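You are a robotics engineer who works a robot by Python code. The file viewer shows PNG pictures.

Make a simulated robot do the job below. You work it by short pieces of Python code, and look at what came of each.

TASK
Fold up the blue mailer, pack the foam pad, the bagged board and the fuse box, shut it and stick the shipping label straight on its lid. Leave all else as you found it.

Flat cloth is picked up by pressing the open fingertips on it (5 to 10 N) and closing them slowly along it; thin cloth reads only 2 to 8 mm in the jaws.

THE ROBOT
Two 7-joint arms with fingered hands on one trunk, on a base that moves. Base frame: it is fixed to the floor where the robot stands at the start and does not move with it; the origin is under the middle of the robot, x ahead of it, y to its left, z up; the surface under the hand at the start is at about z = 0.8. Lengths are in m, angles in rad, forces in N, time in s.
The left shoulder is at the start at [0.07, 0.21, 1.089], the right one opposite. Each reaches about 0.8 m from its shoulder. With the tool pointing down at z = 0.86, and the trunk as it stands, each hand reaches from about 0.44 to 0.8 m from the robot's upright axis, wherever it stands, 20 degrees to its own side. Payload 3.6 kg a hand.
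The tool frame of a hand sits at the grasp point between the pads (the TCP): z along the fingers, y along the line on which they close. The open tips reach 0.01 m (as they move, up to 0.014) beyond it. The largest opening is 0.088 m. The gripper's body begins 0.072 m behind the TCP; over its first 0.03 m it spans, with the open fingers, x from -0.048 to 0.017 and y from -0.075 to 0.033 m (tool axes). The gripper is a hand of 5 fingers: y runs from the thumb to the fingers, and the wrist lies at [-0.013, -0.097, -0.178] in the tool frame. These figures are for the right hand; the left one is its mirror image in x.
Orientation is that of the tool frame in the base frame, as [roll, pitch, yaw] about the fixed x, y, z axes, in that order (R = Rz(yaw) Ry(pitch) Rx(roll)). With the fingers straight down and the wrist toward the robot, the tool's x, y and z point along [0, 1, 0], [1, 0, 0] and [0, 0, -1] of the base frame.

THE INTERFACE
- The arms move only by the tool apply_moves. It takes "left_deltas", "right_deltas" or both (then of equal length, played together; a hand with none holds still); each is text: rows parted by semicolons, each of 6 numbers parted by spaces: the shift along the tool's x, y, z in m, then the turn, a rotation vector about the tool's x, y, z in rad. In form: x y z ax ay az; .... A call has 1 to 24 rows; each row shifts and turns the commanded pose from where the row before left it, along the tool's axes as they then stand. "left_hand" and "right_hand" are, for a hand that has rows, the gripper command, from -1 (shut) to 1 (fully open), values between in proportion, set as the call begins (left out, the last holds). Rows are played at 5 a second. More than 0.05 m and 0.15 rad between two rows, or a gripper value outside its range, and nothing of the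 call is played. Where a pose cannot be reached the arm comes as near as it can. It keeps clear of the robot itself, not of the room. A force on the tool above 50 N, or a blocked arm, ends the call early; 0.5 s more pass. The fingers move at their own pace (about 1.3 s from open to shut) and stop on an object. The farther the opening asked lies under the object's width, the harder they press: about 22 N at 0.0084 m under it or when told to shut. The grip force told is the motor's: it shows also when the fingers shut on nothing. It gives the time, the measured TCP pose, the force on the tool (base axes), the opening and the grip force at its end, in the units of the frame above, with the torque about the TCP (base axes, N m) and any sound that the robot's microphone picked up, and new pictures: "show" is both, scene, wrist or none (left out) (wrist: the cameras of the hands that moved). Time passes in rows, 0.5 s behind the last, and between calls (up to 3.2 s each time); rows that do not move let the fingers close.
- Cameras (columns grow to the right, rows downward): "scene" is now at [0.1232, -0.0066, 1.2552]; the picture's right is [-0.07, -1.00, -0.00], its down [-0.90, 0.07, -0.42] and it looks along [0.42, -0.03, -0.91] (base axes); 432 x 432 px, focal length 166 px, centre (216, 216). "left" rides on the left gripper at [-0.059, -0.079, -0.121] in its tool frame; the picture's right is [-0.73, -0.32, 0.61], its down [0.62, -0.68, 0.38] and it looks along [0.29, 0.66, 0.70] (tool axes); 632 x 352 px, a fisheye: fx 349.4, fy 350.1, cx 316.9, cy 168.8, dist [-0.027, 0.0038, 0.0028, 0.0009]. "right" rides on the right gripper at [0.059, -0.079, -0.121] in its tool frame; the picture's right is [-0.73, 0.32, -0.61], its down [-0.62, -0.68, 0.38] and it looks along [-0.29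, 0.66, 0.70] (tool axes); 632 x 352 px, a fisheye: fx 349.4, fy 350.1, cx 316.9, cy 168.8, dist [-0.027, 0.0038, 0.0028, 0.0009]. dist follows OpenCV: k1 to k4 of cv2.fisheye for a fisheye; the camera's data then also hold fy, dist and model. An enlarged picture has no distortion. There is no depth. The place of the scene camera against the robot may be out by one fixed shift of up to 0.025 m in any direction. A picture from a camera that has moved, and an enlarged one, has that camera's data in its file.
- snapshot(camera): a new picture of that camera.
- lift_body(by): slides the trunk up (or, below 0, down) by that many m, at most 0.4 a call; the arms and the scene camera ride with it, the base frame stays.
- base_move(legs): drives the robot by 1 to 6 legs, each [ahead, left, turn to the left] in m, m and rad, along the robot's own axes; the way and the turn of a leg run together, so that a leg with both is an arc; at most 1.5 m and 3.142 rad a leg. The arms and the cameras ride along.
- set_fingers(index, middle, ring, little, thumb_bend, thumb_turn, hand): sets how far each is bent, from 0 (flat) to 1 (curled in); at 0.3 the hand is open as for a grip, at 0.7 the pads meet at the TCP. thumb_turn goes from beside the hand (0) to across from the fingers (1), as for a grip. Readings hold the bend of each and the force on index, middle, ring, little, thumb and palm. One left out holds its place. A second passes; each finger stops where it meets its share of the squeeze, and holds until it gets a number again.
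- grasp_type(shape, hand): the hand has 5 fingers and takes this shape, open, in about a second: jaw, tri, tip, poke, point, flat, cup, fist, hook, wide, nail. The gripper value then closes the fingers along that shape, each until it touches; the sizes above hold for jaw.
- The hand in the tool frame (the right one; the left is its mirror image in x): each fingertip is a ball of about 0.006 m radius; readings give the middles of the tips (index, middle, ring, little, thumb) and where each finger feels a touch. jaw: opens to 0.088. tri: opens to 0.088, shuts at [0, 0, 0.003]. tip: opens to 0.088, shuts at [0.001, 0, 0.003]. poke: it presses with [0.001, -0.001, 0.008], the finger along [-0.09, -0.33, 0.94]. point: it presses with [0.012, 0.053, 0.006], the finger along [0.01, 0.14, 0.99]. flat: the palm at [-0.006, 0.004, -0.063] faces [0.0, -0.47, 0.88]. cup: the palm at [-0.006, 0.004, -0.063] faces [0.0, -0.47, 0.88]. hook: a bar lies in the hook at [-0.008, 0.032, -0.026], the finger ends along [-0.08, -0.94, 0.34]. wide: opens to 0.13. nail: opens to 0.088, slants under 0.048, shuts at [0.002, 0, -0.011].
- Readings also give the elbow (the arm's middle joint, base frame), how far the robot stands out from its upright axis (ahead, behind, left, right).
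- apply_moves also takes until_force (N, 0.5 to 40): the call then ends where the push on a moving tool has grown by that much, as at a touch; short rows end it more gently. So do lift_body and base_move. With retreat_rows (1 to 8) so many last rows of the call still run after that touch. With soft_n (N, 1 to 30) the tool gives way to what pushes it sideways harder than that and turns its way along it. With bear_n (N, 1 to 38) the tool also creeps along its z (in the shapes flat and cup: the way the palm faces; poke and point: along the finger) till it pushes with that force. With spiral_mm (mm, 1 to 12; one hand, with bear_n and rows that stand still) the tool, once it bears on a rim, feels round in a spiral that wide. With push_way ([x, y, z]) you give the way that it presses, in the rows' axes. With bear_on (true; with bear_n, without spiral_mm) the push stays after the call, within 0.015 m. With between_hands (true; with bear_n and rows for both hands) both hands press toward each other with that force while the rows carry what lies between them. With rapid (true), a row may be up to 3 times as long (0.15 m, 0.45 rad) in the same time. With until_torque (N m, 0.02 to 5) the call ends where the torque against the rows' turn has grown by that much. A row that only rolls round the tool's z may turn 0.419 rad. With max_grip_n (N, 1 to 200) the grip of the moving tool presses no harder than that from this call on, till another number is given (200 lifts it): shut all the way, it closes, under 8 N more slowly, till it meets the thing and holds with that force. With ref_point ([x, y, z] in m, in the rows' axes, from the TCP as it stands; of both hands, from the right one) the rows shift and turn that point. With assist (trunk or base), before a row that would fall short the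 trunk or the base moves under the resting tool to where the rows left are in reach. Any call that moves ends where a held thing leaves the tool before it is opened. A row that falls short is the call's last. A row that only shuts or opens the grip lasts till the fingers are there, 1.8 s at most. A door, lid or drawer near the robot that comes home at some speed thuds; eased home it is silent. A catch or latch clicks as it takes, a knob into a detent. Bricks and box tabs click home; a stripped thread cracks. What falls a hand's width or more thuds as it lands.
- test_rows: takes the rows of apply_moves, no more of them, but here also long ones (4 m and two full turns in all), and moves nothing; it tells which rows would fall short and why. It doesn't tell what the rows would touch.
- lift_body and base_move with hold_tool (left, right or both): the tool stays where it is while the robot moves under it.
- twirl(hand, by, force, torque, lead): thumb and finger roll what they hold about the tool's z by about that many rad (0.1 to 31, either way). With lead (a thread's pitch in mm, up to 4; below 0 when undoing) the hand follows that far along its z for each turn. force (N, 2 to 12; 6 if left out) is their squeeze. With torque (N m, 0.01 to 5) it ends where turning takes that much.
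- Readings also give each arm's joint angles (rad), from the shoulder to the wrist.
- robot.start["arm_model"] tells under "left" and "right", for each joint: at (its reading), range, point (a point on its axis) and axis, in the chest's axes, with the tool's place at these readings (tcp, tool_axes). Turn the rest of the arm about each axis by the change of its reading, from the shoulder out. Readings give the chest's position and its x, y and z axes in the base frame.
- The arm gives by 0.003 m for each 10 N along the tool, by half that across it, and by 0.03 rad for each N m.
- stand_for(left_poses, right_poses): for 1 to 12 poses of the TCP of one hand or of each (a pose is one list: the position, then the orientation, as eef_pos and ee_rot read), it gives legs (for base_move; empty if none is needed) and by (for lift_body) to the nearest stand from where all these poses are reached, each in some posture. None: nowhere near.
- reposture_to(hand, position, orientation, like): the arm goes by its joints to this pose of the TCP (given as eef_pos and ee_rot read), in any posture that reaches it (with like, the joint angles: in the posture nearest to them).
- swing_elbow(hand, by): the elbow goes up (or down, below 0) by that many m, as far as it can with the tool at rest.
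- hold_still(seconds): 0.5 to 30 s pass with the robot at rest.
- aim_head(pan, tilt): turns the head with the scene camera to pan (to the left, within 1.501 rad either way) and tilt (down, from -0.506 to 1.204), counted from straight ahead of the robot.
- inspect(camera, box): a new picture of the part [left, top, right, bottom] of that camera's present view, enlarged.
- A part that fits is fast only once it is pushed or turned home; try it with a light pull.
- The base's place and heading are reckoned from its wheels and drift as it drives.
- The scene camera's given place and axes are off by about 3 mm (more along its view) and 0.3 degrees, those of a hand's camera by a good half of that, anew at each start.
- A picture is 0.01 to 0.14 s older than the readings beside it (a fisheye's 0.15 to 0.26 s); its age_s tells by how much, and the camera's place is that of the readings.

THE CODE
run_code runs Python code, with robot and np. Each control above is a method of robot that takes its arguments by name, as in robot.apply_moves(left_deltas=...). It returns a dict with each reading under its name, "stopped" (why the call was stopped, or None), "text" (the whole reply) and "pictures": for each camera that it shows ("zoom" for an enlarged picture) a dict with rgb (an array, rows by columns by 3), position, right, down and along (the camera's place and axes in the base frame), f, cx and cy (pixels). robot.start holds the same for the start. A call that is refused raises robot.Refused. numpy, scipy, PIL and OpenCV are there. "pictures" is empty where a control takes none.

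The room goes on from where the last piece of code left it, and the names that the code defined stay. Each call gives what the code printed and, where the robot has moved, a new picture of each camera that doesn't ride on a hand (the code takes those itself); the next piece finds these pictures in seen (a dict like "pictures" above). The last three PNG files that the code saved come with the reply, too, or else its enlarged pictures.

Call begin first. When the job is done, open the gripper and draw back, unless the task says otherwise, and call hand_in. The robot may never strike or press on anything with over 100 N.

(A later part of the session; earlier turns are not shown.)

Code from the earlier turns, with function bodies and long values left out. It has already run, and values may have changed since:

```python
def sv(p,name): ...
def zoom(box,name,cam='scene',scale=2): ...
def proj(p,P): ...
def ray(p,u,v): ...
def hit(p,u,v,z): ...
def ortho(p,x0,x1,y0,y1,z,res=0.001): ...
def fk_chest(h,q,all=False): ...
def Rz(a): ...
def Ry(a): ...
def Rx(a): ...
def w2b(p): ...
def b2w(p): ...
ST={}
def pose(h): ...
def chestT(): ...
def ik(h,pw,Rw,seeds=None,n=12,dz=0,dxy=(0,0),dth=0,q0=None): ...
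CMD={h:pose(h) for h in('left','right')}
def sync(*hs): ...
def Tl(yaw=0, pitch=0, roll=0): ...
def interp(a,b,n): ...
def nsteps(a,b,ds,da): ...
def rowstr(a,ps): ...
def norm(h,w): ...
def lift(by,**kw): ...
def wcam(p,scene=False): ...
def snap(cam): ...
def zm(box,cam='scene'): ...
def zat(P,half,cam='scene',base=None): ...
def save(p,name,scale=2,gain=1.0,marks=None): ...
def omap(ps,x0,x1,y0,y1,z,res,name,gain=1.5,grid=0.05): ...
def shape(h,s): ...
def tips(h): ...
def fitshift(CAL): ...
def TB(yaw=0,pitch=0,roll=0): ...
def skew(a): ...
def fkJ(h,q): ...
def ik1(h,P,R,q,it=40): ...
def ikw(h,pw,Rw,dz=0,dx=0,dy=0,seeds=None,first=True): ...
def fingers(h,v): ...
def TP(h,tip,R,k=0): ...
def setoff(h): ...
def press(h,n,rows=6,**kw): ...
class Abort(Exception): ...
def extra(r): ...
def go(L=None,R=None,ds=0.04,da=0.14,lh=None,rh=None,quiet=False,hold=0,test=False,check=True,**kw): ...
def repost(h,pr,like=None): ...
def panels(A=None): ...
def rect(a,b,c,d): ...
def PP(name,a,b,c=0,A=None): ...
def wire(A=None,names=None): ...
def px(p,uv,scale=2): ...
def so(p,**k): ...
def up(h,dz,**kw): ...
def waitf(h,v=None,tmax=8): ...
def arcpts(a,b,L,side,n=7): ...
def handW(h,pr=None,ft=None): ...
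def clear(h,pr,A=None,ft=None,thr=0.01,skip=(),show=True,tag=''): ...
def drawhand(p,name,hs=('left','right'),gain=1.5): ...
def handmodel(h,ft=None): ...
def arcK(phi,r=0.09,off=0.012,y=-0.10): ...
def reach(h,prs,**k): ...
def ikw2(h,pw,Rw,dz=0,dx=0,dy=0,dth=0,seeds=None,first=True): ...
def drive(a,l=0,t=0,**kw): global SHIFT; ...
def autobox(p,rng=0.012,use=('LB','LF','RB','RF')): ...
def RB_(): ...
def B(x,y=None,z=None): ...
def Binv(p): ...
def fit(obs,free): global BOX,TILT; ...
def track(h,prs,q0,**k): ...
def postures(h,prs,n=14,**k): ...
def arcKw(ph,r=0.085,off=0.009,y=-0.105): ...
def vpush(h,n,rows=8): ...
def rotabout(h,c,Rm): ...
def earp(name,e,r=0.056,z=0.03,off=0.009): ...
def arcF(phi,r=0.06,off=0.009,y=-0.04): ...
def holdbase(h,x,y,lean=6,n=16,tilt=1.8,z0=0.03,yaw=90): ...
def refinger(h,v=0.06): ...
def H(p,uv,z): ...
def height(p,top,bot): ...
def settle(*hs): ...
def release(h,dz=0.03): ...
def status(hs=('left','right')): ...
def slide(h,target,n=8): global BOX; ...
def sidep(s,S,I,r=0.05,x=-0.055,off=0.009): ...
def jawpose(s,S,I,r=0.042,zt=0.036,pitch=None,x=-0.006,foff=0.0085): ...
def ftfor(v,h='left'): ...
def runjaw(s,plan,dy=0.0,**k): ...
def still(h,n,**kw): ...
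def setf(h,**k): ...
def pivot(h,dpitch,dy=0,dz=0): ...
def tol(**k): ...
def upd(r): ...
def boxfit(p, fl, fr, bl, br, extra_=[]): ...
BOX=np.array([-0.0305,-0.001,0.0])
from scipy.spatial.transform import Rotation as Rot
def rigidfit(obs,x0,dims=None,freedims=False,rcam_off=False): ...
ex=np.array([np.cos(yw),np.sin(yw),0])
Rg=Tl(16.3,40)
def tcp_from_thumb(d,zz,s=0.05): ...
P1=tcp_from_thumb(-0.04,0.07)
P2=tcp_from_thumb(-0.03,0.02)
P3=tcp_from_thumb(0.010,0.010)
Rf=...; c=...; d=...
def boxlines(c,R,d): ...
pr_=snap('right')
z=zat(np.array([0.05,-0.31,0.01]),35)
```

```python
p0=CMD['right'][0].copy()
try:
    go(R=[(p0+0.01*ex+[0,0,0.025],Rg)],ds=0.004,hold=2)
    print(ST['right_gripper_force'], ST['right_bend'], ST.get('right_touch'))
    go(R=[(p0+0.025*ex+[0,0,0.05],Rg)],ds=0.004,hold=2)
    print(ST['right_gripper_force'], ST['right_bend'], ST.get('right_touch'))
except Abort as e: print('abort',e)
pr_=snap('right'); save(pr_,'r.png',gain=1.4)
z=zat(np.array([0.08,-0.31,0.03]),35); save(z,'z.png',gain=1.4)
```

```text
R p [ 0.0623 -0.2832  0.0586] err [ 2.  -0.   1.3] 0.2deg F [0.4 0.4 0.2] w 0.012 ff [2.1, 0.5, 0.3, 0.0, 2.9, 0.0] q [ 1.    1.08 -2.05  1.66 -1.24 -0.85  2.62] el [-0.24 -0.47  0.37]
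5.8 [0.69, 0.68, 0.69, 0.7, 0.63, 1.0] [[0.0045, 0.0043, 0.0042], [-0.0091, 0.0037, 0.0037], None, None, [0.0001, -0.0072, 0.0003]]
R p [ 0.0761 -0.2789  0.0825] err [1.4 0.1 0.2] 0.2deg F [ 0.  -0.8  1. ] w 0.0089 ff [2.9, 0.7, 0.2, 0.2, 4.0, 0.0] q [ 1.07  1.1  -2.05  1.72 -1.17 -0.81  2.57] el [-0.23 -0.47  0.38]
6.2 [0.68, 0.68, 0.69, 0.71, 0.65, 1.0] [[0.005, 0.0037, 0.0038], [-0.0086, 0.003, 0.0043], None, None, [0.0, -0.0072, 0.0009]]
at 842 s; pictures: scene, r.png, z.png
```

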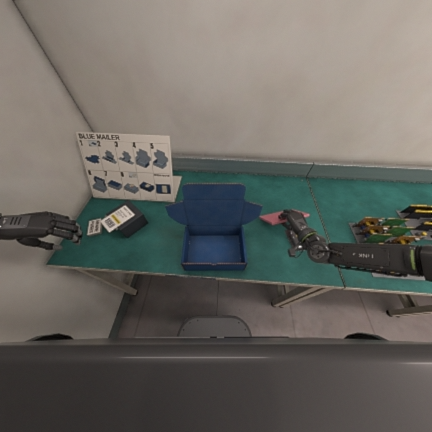

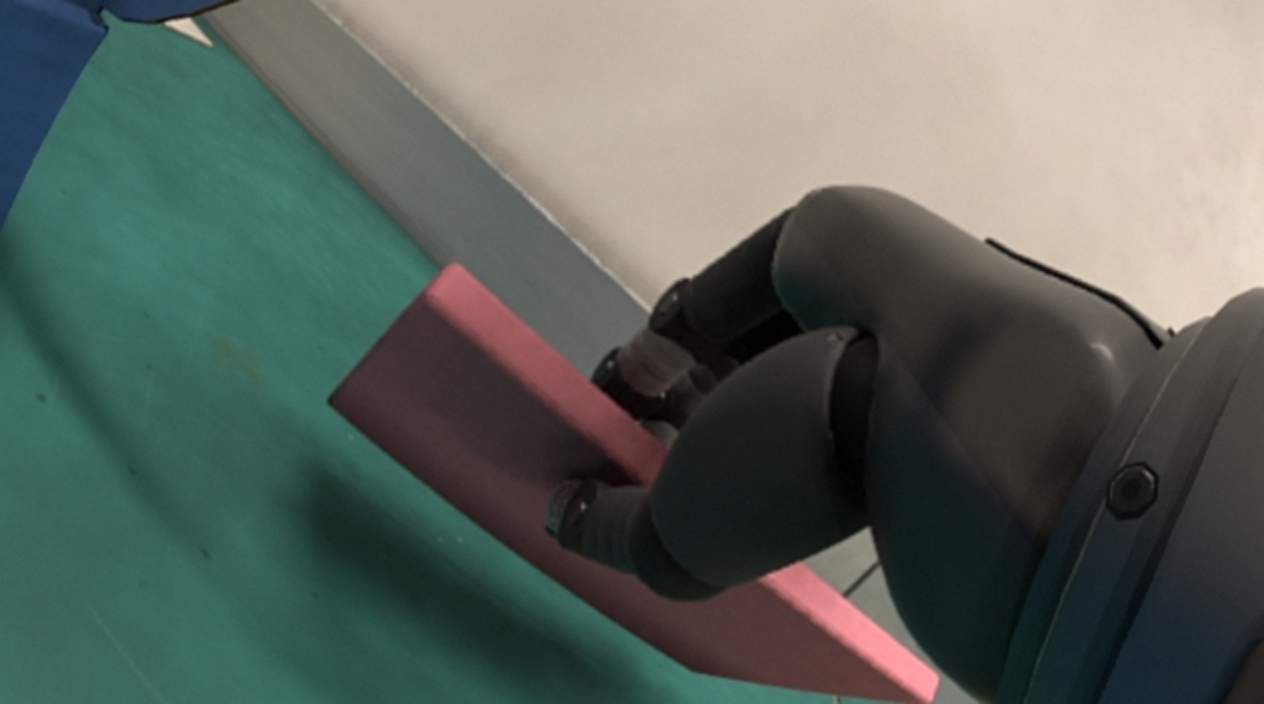

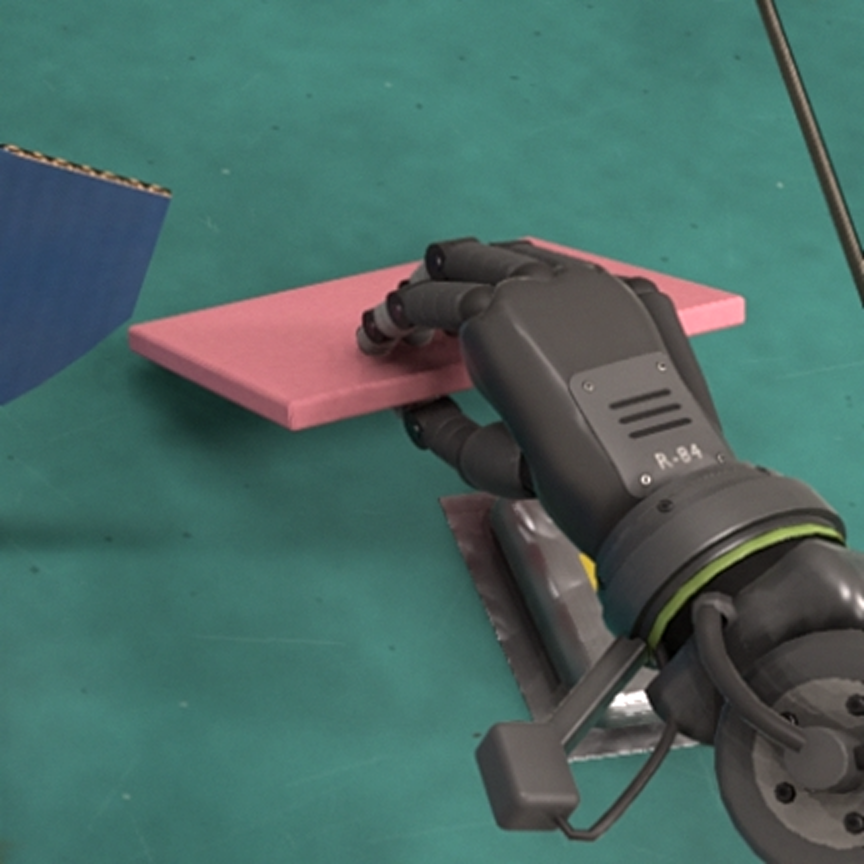

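```python
obsS=[(z,(1,1,1),(128,327)),(z,(1,-1,1),(528,236)),(z,(-1,-1,1),(747,295)),(z,(-1,-1,-1),(747,323)),(z,(-1,1,1),(290,404)),(z,(-1,1,-1),(292,432))]
obsR=[(pr_,(1,1,-1),(327,402)),(pr_,(-1,1,-1),(425,292)),(pr_,(-1,1,1),(455,260)),(pr_,(1,-1,-1),(692,670)),(pr_,(-1,-1,1),(942,677))]
x0=[0.11,-0.3,0.05,0,0.7,0.3]
FS=rigidfit(obsS,x0,(0.109,0.169,0.01))
FR_=rigidfit(obsR,x0,(0.109,0.169,0.01))
pt,Rt=pose('right')
for F in (FS,FR_):
    print('in tool c',(Rt.T@(F[0]-pt)).round(4)); print((Rt.T@F[1]).round(3))
```

```text
rms 0.66 [-1.1  0.1  1.3 -0.1 -0.7 -0.3 -0.4  0.3  0.4 -0.8  0.5  0.8]
c [ 0.1047 -0.301   0.0617] rpy [ 2.3 40.2 17.1] d [0.109 0.169 0.01 ]
(1, 1, 1) [ 0.1248 -0.2066  0.0329]
(1, -1, 1) [ 0.1705 -0.3693  0.0278]
(-1, -1, 1) [ 0.0909 -0.3938  0.0982]
(-1, 1, 1) [ 0.0453 -0.2312  0.1032]
(1, 1, -1) [ 0.1185 -0.2081  0.0252]
(1, -1, -1) [ 0.1642 -0.3708  0.0202]
(-1, -1, -1) [ 0.0846 -0.3953  0.0905]
(-1, 1, -1) [ 0.039  -0.2327  0.0956]
rms 1.98 [ 0.1 -0.9 -1.8  3.5  1.9 -3.4  1.1  1.9 -1.2 -1.2]
c [ 0.1044 -0.2992  0.058 ] rpy [ 2.5 39.7 17.1] d [0.109 0.169 0.01 ]
(1, 1, 1) [ 0.1251 -0.2048  0.0298]
(1, -1, 1) [ 0.1702 -0.3675  0.0242]
(-1, -1, 1) [ 0.09   -0.3921  0.0938]
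(-1, 1, 1) [ 0.0449 -0.2294  0.0994]
(1, 1, -1) [ 0.1189 -0.2062  0.0221]
(1, -1, -1) [ 0.1639 -0.369   0.0165]
(-1, -1, -1) [ 0.0838 -0.3936  0.0861]
(-1, 1, -1) [ 0.0387 -0.2308  0.0917]
in tool c [-0.0292  0.0029  0.0297]
[[ 0.013  0.999 -0.032]
 [ 0.17   0.029  0.985]
 [ 0.985 -0.019 -0.169]]
in tool c [-0.0274  0.0006  0.0327]
[[ 0.012  0.999 -0.037]
 [ 0.178  0.034  0.983]
 [ 0.984 -0.019 -0.178]]
at 842 s; pictures: none, as the robot has not moved
```

```python
Rft=(Rot.from_matrix([Rt.T@FS[1],Rt.T@FR_[1]]).mean()).as_matrix(); cft=np.array([-0.0285,0.002,0.031])
def foamtool(xfar,zfar,phi,y=0.0,yaw=0):
    Rf=Rot.from_euler('xyz',[0,phi,yaw+np.degrees(BOX[2])],degrees=True).as_matrix()
    c=B(xfar,y,zfar)-Rf@np.array([0.0545,0,-0.005])
    R=Rf@Rft.T
    return c-R@cft,R
for phi in (40,45,50,55,60):
    pr=foamtool(0.054,0.003,phi); print(phi,Binv(pr[0]).round(3)); clear('right',pr,thr=0.03)
path=[foamtool(0.10,0.06,45,y=-0.30,yaw=12),foamtool(0.03,0.10,45,y=-0.28,yaw=5),foamtool(0.02,0.11,50,y=-0.15),foamtool(0.03,0.11,50),foamtool(0.05,0.05,52),foamtool(0.054,0.004,55)]
for pr in path: print(pr[0].round(3)); clear('right',pr,thr=0.03)
go(R=path,test=True)
```

```text
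40 [-0.006  0.029  0.063]
 r F/thumb:4 F/wrist:25 F/palm:30
45 [-0.001  0.029  0.068]
 r F/thumb:15
50 [0.005 0.029 0.073]
 r F/thumb:27
55 [0.011 0.029 0.077]
 r 
60 [0.018 0.029 0.08 ]
 r 
[ 0.01  -0.284  0.125]
 r 
[-0.058 -0.257  0.165]
 r 
[-0.059 -0.122  0.18 ]
 r 
[-0.049  0.028  0.18 ]
 r 
[-0.027  0.028  0.122]
 r 
[-0.019  0.028  0.078]
 r 
TEST every row is in reach
at 842 s; pictures: scene
```

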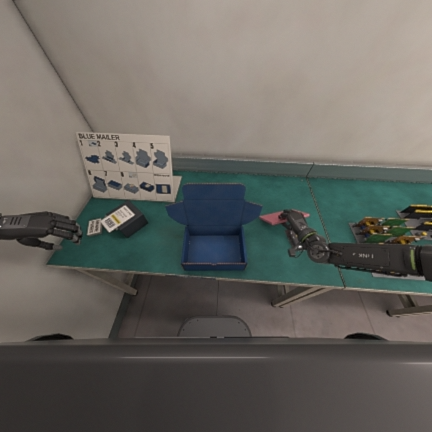

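```python
path=[foamtool(0.10,0.05,45,y=-0.305,yaw=12),foamtool(0.03,0.095,45,y=-0.29,yaw=5),foamtool(0.02,0.10,50,y=-0.15),foamtool(0.03,0.10,50),foamtool(0.045,0.075,50)]
try:
    go(R=path,ds=0.02,da=0.08,hold=1)
except Abort as e: print('abort',e)
print(ST['right_gripper_force'], ST['right_bend'], ST.get('right_touch'))
pr_=snap('right'); save(pr_,'r.png',gain=1.4)
z=zat(B(0,0,0.05),55); save(z,'z.png',gain=1.6)
```

```text
R p [-0.0339  0.0273  0.1457] err [ 0.6 -0.7  0.8] 0.4deg F [-0.1  0.3 -0.2] w 0.0043 ff [3.6, 1.2, 0.1, 0.3, 5.2, 0.1] q [-0.08  0.07 -0.92  2.08 -0.92 -1.19  0.86] el [-0.38 -0.21  0.16]
6.2 [0.69, 0.69, 0.7, 0.71, 0.66, 1.0] [[0.005, 0.0033, 0.0044], [-0.0077, 0.0033, 0.0037], None, None, [-0.0002, -0.0077, 0.0023]]
at 849 s; pictures: scene, r.png, z.png
```

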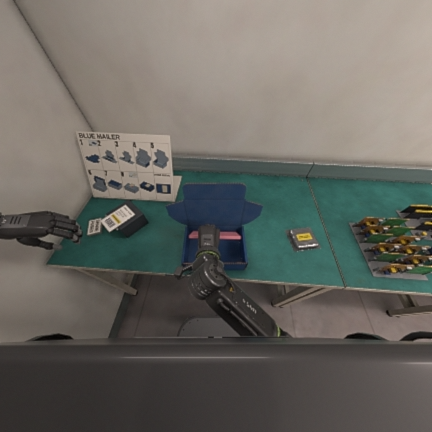

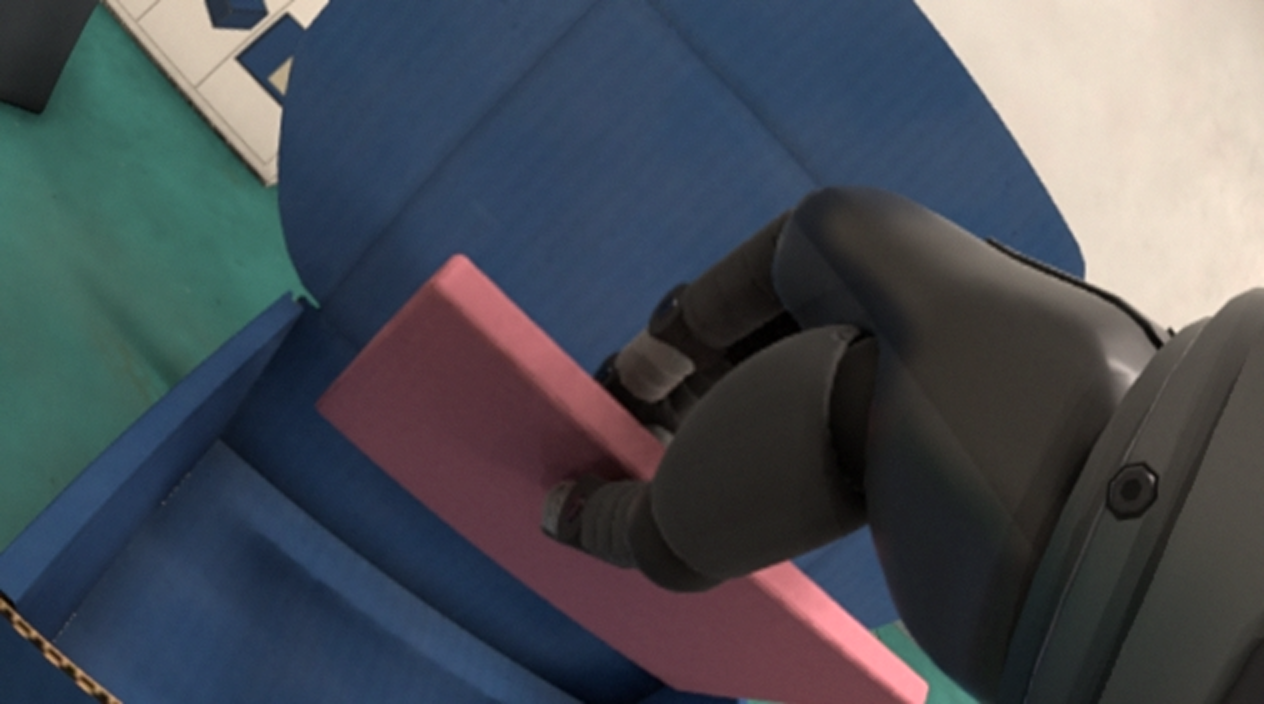

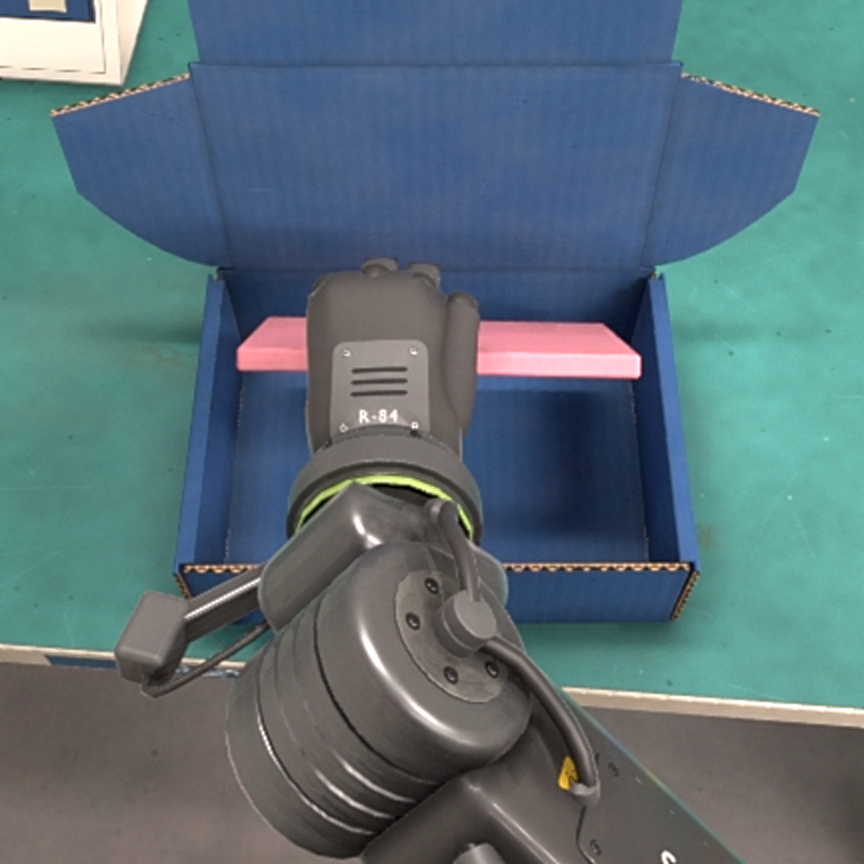

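```python
try:
    go(R=[foamtool(0.055,0.02,50)],ds=0.015)
    go(R=[foamtool(0.057,0.005,50)],ds=0.005,until_force=2,hold=1)
except Abort as e: print('abort',e)
print(ST['right_gripper_force'], ST['right_bend'], ST.get('right_touch'))
pr_=snap('right'); save(pr_,'r.png',gain=1.8)
z=zat(B(0,0,0.05),55); save(z,'z.png',gain=1.6)
```

```text
R p [-0.0225  0.0267  0.0898] err [ 1.9 -1.3 -0.1] 0.4deg F [-0.6 -0.5  0.3] w 0.0039 ff [3.7, 1.2, 0.0, 0.3, 5.1, 0.1] q [-0.08  0.09 -0.89  1.91 -0.96 -1.06  1.02] el [-0.38 -0.21  0.16]
  >> stopped in row 5 (right hand): the force on the tool changed by as much as was asked; the commanded pose now lies on the row's line, as far along as the tool got
R p [-0.0233  0.0268  0.0769] err [-0.9 -1.2  2. ] 0.2deg F [-0.4  0.3  0.8] w 0.0038 ff [3.8, 1.5, 0.0, 0.2, 5.3, 0.0] q [-0.07  0.1  -0.91  1.85 -0.99 -1.05  1.08] el [-0.38 -0.22  0.16]
5.7 [0.69, 0.69, 0.7, 0.71, 0.66, 1.0] [[0.0048, 0.0036, 0.0035], [-0.0081, 0.0035, 0.0042], None, None, [-0.0003, -0.0075, 0.0019]]
at 852 s; pictures: scene, r.png, z.png
```

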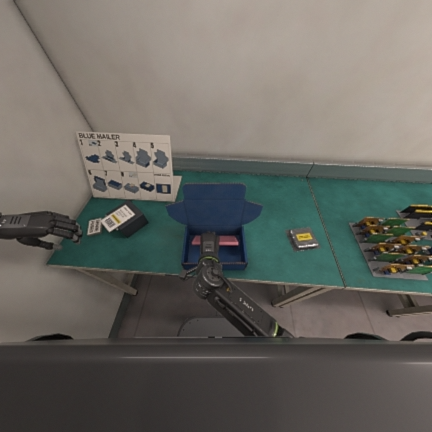

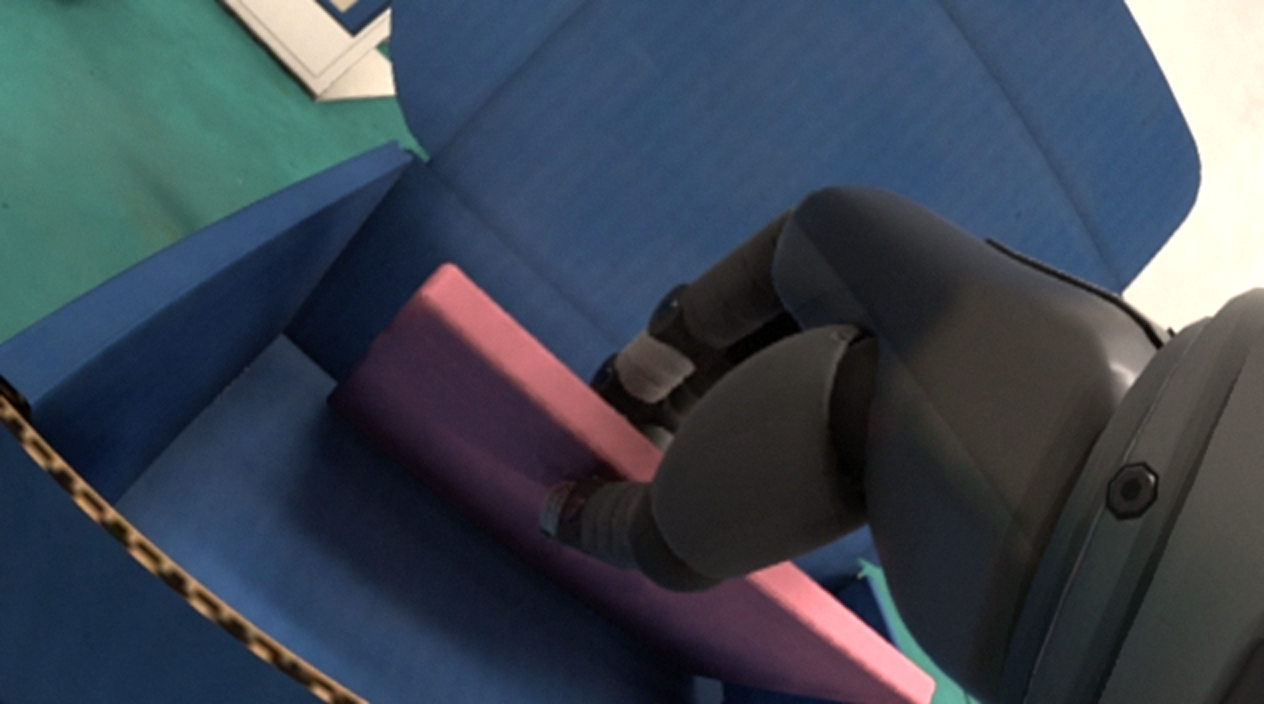

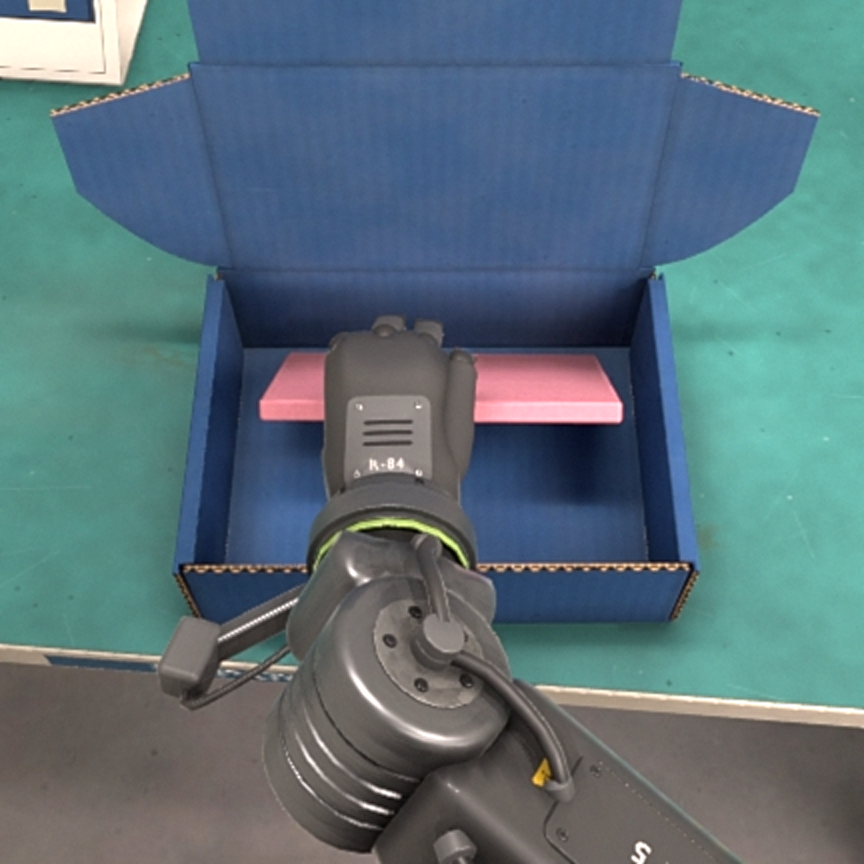

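```python
def thumbpose(x,zz,pitch,v,y=0.028):
    R=TB(0,pitch); off=np.array([0,-(0.0565+0.043*v)/2,0.002])
    return B(x,y,zz)-R@off,R
def ftips(v,h='right'):
    g=(0.0565+0.043*v)/2; s=1 if h=='right' else -1
    return np.array([[0.005*s,g,0.003],[-0.009*s,g,0.003],[-0.023*s,g,0],[-0.036*s,g,-0.013],[0,-g,0.002]])
print(Binv(tips('right')[4]))
S=[(thumbpose(-0.016,0.060,27,-0.2),-0.2),(thumbpose(-0.033,0.045,15,0.4),0.4),(thumbpose(-0.046,0.030,3,1),1),(thumbpose(-0.060,0.024,-3,1),1)]
for pr,v in S: print(Binv(pr[0]).round(3)); clear('right',pr,ft=ftips(v),thr=0.03)
go(R=[s[0] for s in S],test=True)
```

```text
[-0.0016  0.0275  0.0676]
[0.004 0.028 0.073]
 r F/thumb:26
[0.002 0.028 0.056]
 r F/thumb:22
[0.004 0.028 0.035]
 r K/middle:14 K/indextip:17 K/middletip:17 K/ringtip:17 LID/middle:18 K/index:19 K/littletip:19 K/ring:19 base/thumbtip:19 F/thumbtip:21 table/thumbtip:22 F/thumb:22 base/indextip:25 base/middletip:25 LID/ring:26 K/little:26 table/indextip:27 table/middletip:27 LID/index:28 base/ringtip:28
[-0.01   0.028  0.023]
 r F/thumbtip:7 base/indextip:8 base/middletip:8 F/thumb:9 table/indextip:11 table/middletip:11 base/ringtip:11 base/thumbtip:13 table/ringtip:14 table/thumbtip:16 base/index:20 base/middle:20 table/index:23 table/middle:23 base/ring:24 base/littletip:24 base/thumb:24 K/middle:25 table/ring:26 table/littletip:27 table/thumb:27
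TEST every row is in reach
at 852 s; pictures: scene
```

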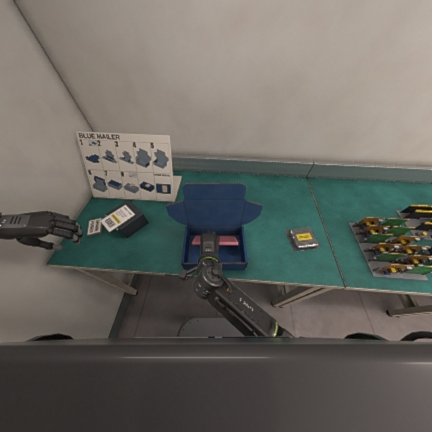

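```python
S[3]=(thumbpose(-0.059,0.030,0,1),1)
sync('right')
for pr,v in S[:3]:
    try: go(R=[pr],rh=v,ds=0.005,da=0.05,hold=2)
    except Abort as e: print('abort',e); break
pr_=snap('right'); save(pr_,'r.png',gain=1.8)
z=zat(B(0,0,0.05),55); save(z,'z.png',gain=1.6)
```

```text
R p [-0.0245  0.0279  0.0717] err [ 1.6  0.9 -1. ] 0.2deg F [ 0.3 -0.6 -0.2] w 0.0303 ff [0.1, 0.1, 0.0, 0.0, 0.1, 0.0] q [-0.08  0.08 -0.89  1.86 -0.93 -1.06  1.06] el [-0.38 -0.21  0.17]
R p [-0.028   0.0273  0.0548] err [ 0.4  0.3 -1.7] 0.2deg F [ 0.4  0.1 -0.2] w 0.0615 ff [0.0, 0.1, 0.0, 0.1, 0.1, 0.0] q [-0.04  0.04 -0.83  1.86 -0.68 -1.18  0.88] el [-0.36 -0.2   0.16]
R p [-0.0264  0.0278  0.0338] err [ 0.6  0.8 -0.8] 0.3deg F [0.3 0.1 0.1] w 0.0864 ff [0.0, 0.0, 0.0, 0.0, 0.0, 0.0] q [ 0.01 -0.02 -0.75  1.79 -0.48 -1.29  0.76] el [-0.35 -0.18  0.17]
at 857 s; pictures: scene, r.png, z.png
```

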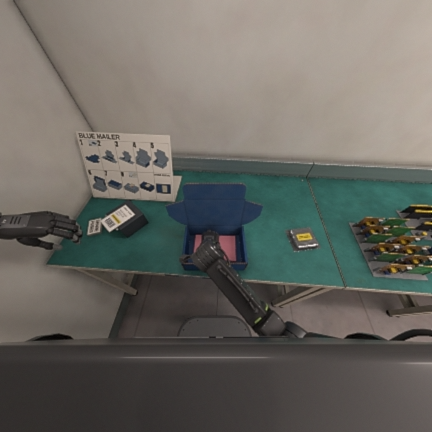

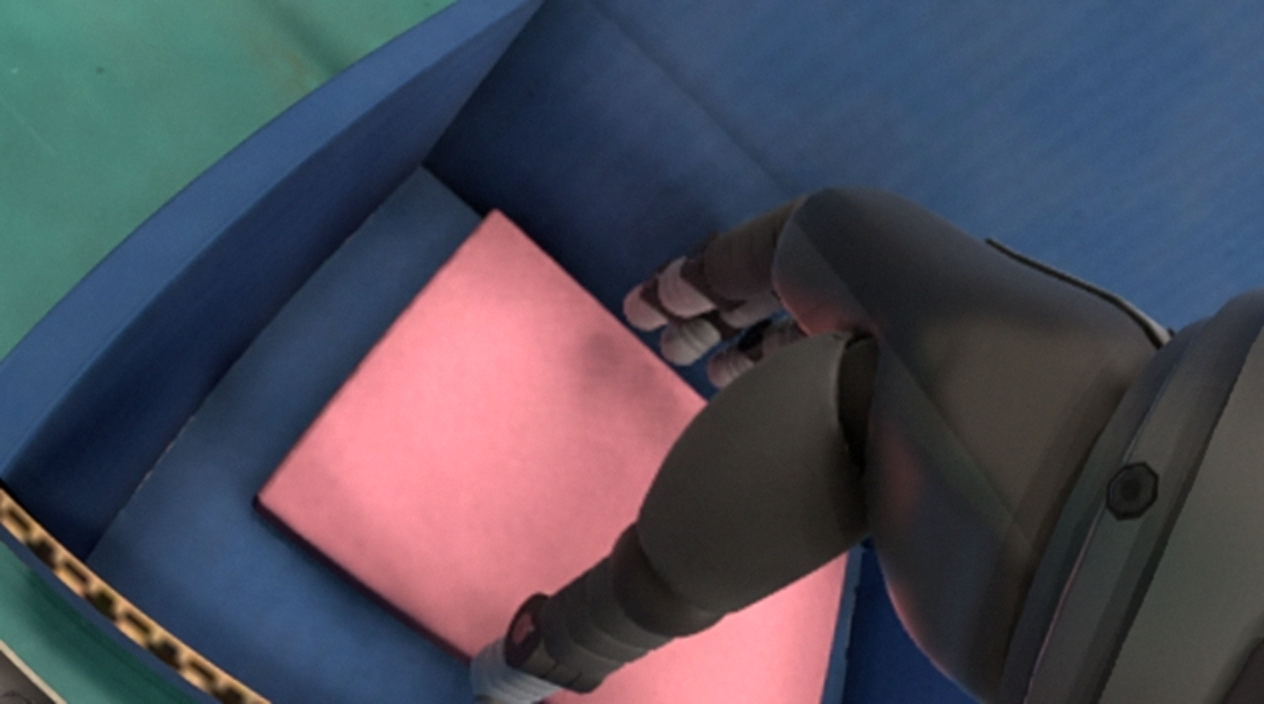

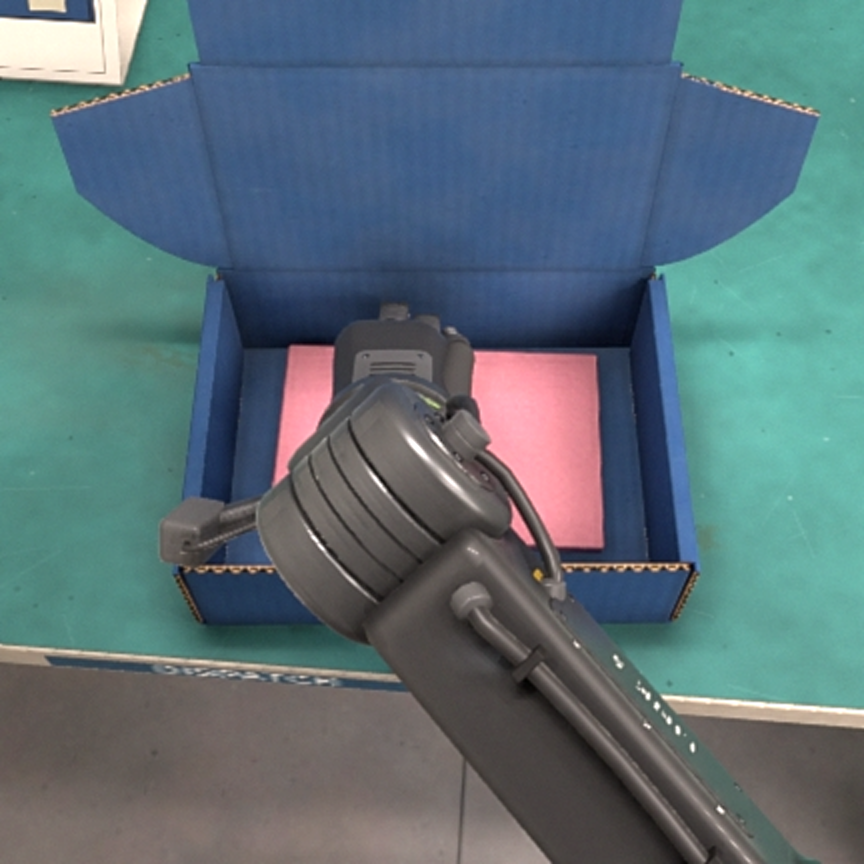

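```python
go(R=[(B(-0.005,0.028,0.10),TB(0,8)),(B(-0.02,0.0,0.14),TB(0,25))],ds=0.02)
z=zat(np.array([0.025,-0.38,0.01]),22); save(z,'z.png',gain=1.5); zb=z
try: go(R=[(np.array([-0.03,-0.2,0.15]),Tl(0,25)),(np.array([0.0,-0.38,0.14]),Tl(0,10))])
except Abort as e: print(e)
z2=zat(B(0,0,0.05),55); save(z2,'z2.png',gain=1.6)
pr_=snap('right'); save(pr_,'r.png',gain=1.4)
```

```text
R p [-0.0505 -0.0014  0.1379] err [ 0.  -0.4 -2.1] 0.2deg F [-0.   0.9  1.2] w 0.0864 ff [0.0, 0.0, 0.0, 0.0, 0.0, 0.0] q [-0.17  0.1  -0.84  2.18 -0.83 -1.2   0.8 ] el [-0.4  -0.22  0.17]
R p [-0.0011 -0.3811  0.1402] err [-1.1 -1.1  0.2] 0.3deg F [ 0.4  0.6 -0.2] w 0.0864 ff [0.1, 0.0, 0.0, 0.0, 0.1, 0.1] q [-0.48  1.27  0.05  2.09  0.51 -0.67  0.84] el [-0.39 -0.51  0.38]
at 862 s; pictures: scene, z.png, z2.png, r.png
```

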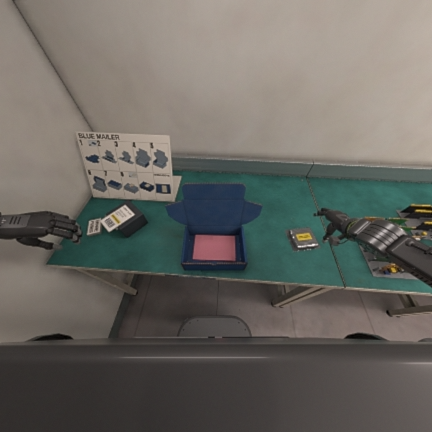

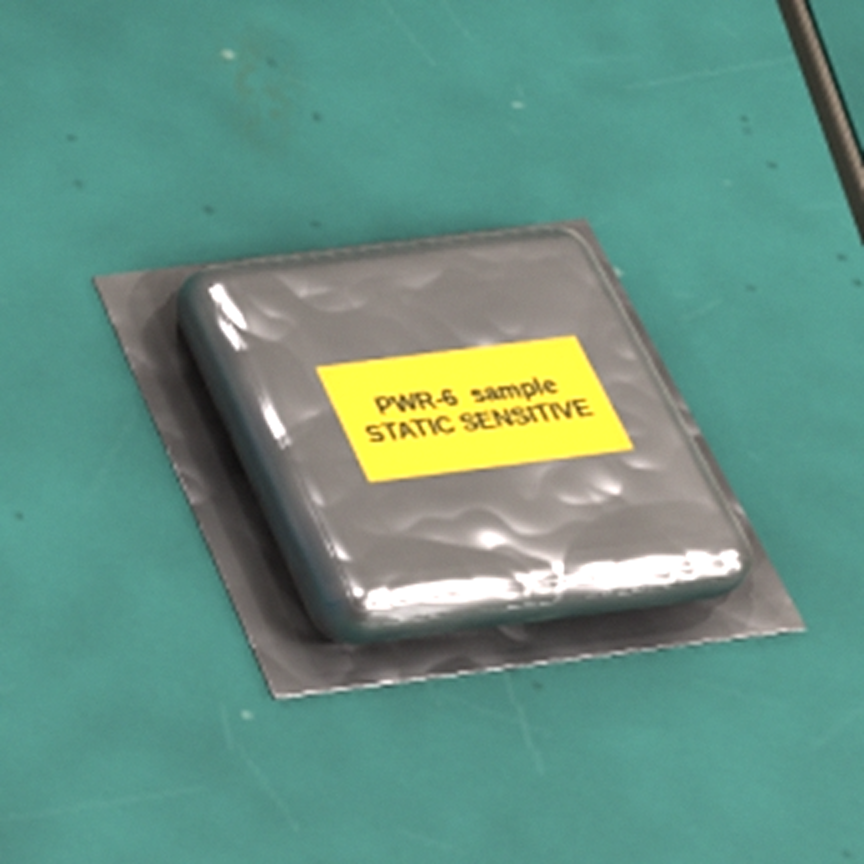

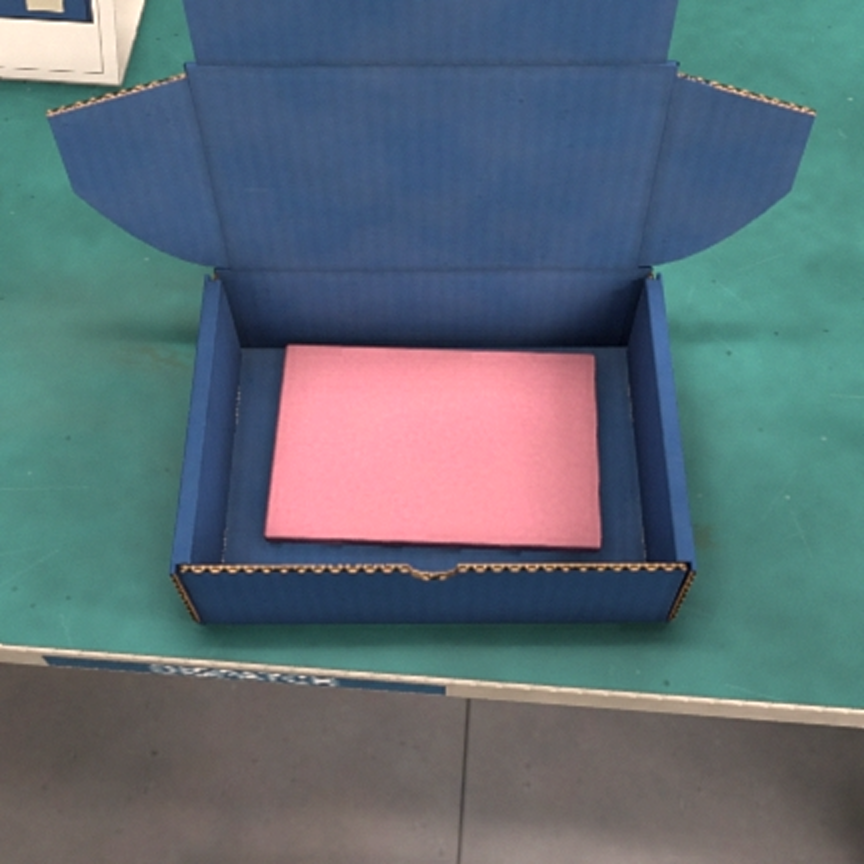

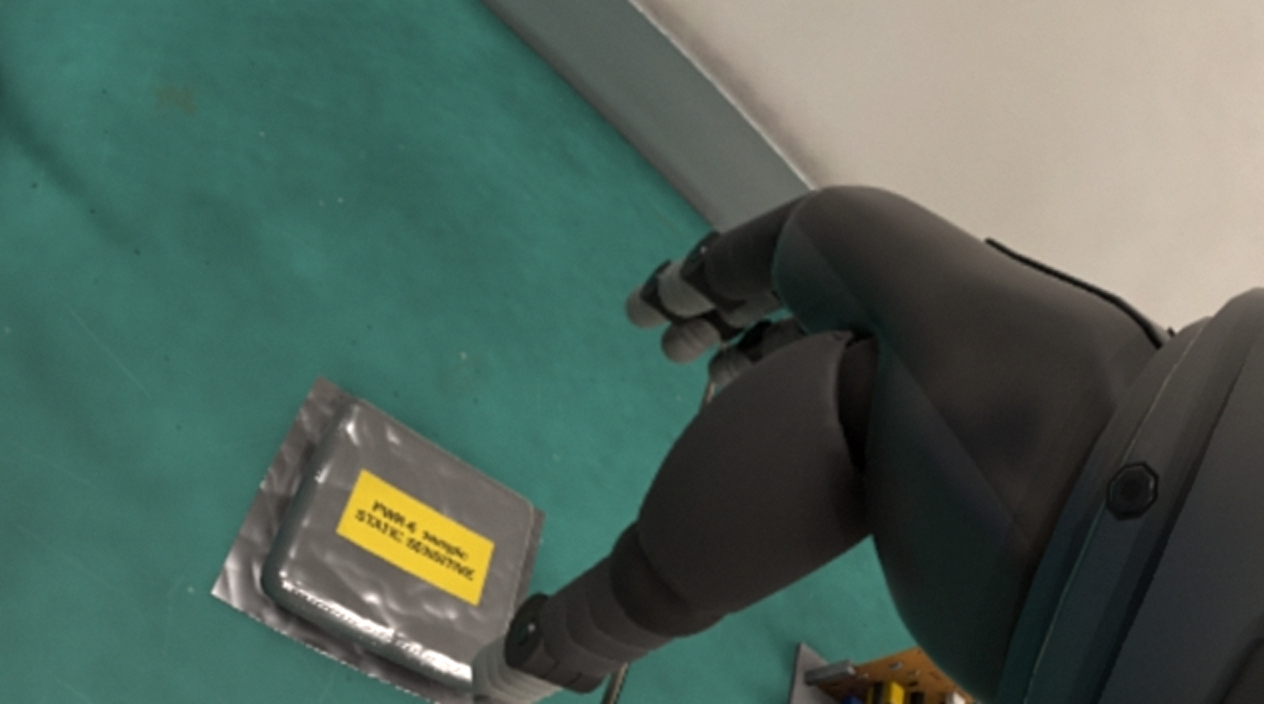

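```python
def tri(obs):
    A_=np.zeros((3,3));b_=np.zeros(3)
    for p,uv in obs:
        a=np.array(H(p,uv,0.0));b=np.array(H(p,uv,0.1));d=(b-a)/np.linalg.norm(b-a)
        M=np.eye(3)-np.outer(d,d);A_+=M;b_+=M@a
    return np.linalg.solve(A_,b_)
for nm,a,b in [('flBL',(93,277),(320,378)),('flBR',(586,219),(545,511)),('flFL',(275,698),(211,593)),('lbBL',(315,366),(362,469)),('lbBR',(579,335),(494,544)),('lbFR',(635,449),(478,604)),('lbFL',(368,482),(337,533))]:
    print(nm,tri([(zb,a),(pr_,b)]).round(4))
for zz in (0.0,0.008):
  print(zz,[np.round(H(zb,uv,zz),4)[:2] for uv in [(93,277),(586,219),(806,630),(275,698)]])
print('foam',[Binv(np.array(H(z2,uv,0.0115))).round(3) for uv in [(286,345),(595,354),(601,546),(265,537)]])
omap([zb],-0.06,0.11,-0.47,-0.30,0.012,0.0002,'o.png',grid=0.02)
```

```text
flBL [ 0.0649 -0.3155  0.007 ]
flBR [ 0.0749 -0.4266  0.0154]
flFL [-0.0375 -0.3269  0.0115]
lbBL [ 0.0297 -0.3474  0.0292]
lbBR [ 0.0337 -0.4029  0.0349]
lbFR [ 0.0059 -0.4043  0.0378]
lbFL [ 0.0027 -0.3512  0.0288]
0.0 [array([ 0.0709, -0.3195]), array([ 0.0861, -0.4383]), array([-0.0174, -0.451 ]), array([-0.0324, -0.3327])]
0.008 [array([ 0.0662, -0.3156]), array([ 0.0811, -0.433 ]), array([-0.021 , -0.4455]), array([-0.0359, -0.3286])]
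foam [array([0.072, 0.081, 0.011]), array([ 0.066, -0.09 ,  0.012]), array([-0.043, -0.085,  0.011]), array([-0.038,  0.084,  0.011])]
at 862 s; pictures: o.png
```

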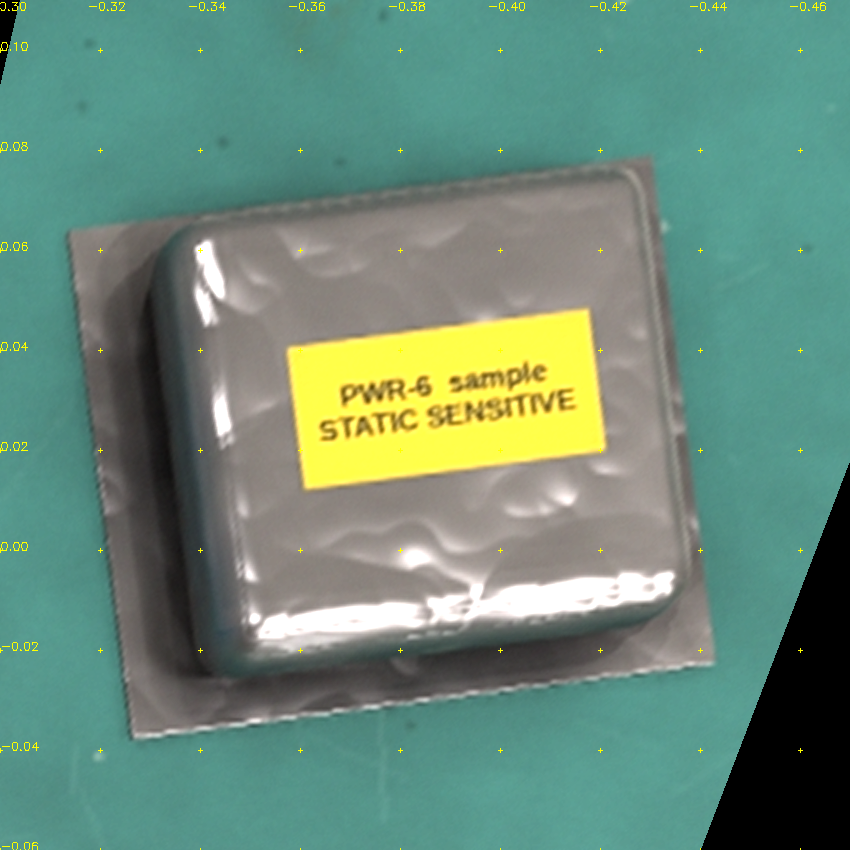

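```python
shape('right','wide')
yb=np.radians(7.2); Cb=np.array([0.0256,-0.384,0]); Rb=Tl(7.2,0)
Pb=Cb+0.004*np.array([-np.sin(yb),np.cos(yb),0])
go(R=[(Pb+[0,0,0.07],Rb)],rh=0.55,hold=3,max_grip_n=10)
print(np.round(ST['right_fingertips'],4))
go(R=[(Pb+[0,0,0.03],Rb)],ds=0.015,hold=2)
pr_=snap('right'); save(pr_,'r.png',gain=1.4)
z=zat(np.array([0.025,-0.38,0.03]),25); save(z,'z.png',gain=1.5)
```

```text
R p [ 0.0232 -0.3795  0.074 ] err [-1.9  0.5  4. ] 0.3deg F [ 0.6  0.2 -0.3] w 0.1005 ff [0.0, 0.1, 0.1, 0.0, 0.1, 0.0] q [ 0.05  1.16 -0.45  1.79  0.81 -0.7   0.42] el [-0.34 -0.48  0.34]
[[ 0.0047  0.0534 -0.001 ]
 [-0.0099  0.0562  0.    ]
 [-0.0232  0.0574 -0.0034]
 [-0.0361  0.0549 -0.02  ]
 [-0.0001 -0.0552 -0.0014]]
R p [ 0.0248 -0.3804  0.0318] err [-0.3 -0.4  1.8] 0.2deg F [ 0.5 -0.3  0.1] w 0.1004 ff [0.0, 0.0, 0.1, 0.1, 0.0, 0.0] q [ 0.07  1.07 -0.5   1.68  0.77 -0.63  0.36] el [-0.34 -0.47  0.32]
at 866 s; pictures: scene, r.png, z.png
```

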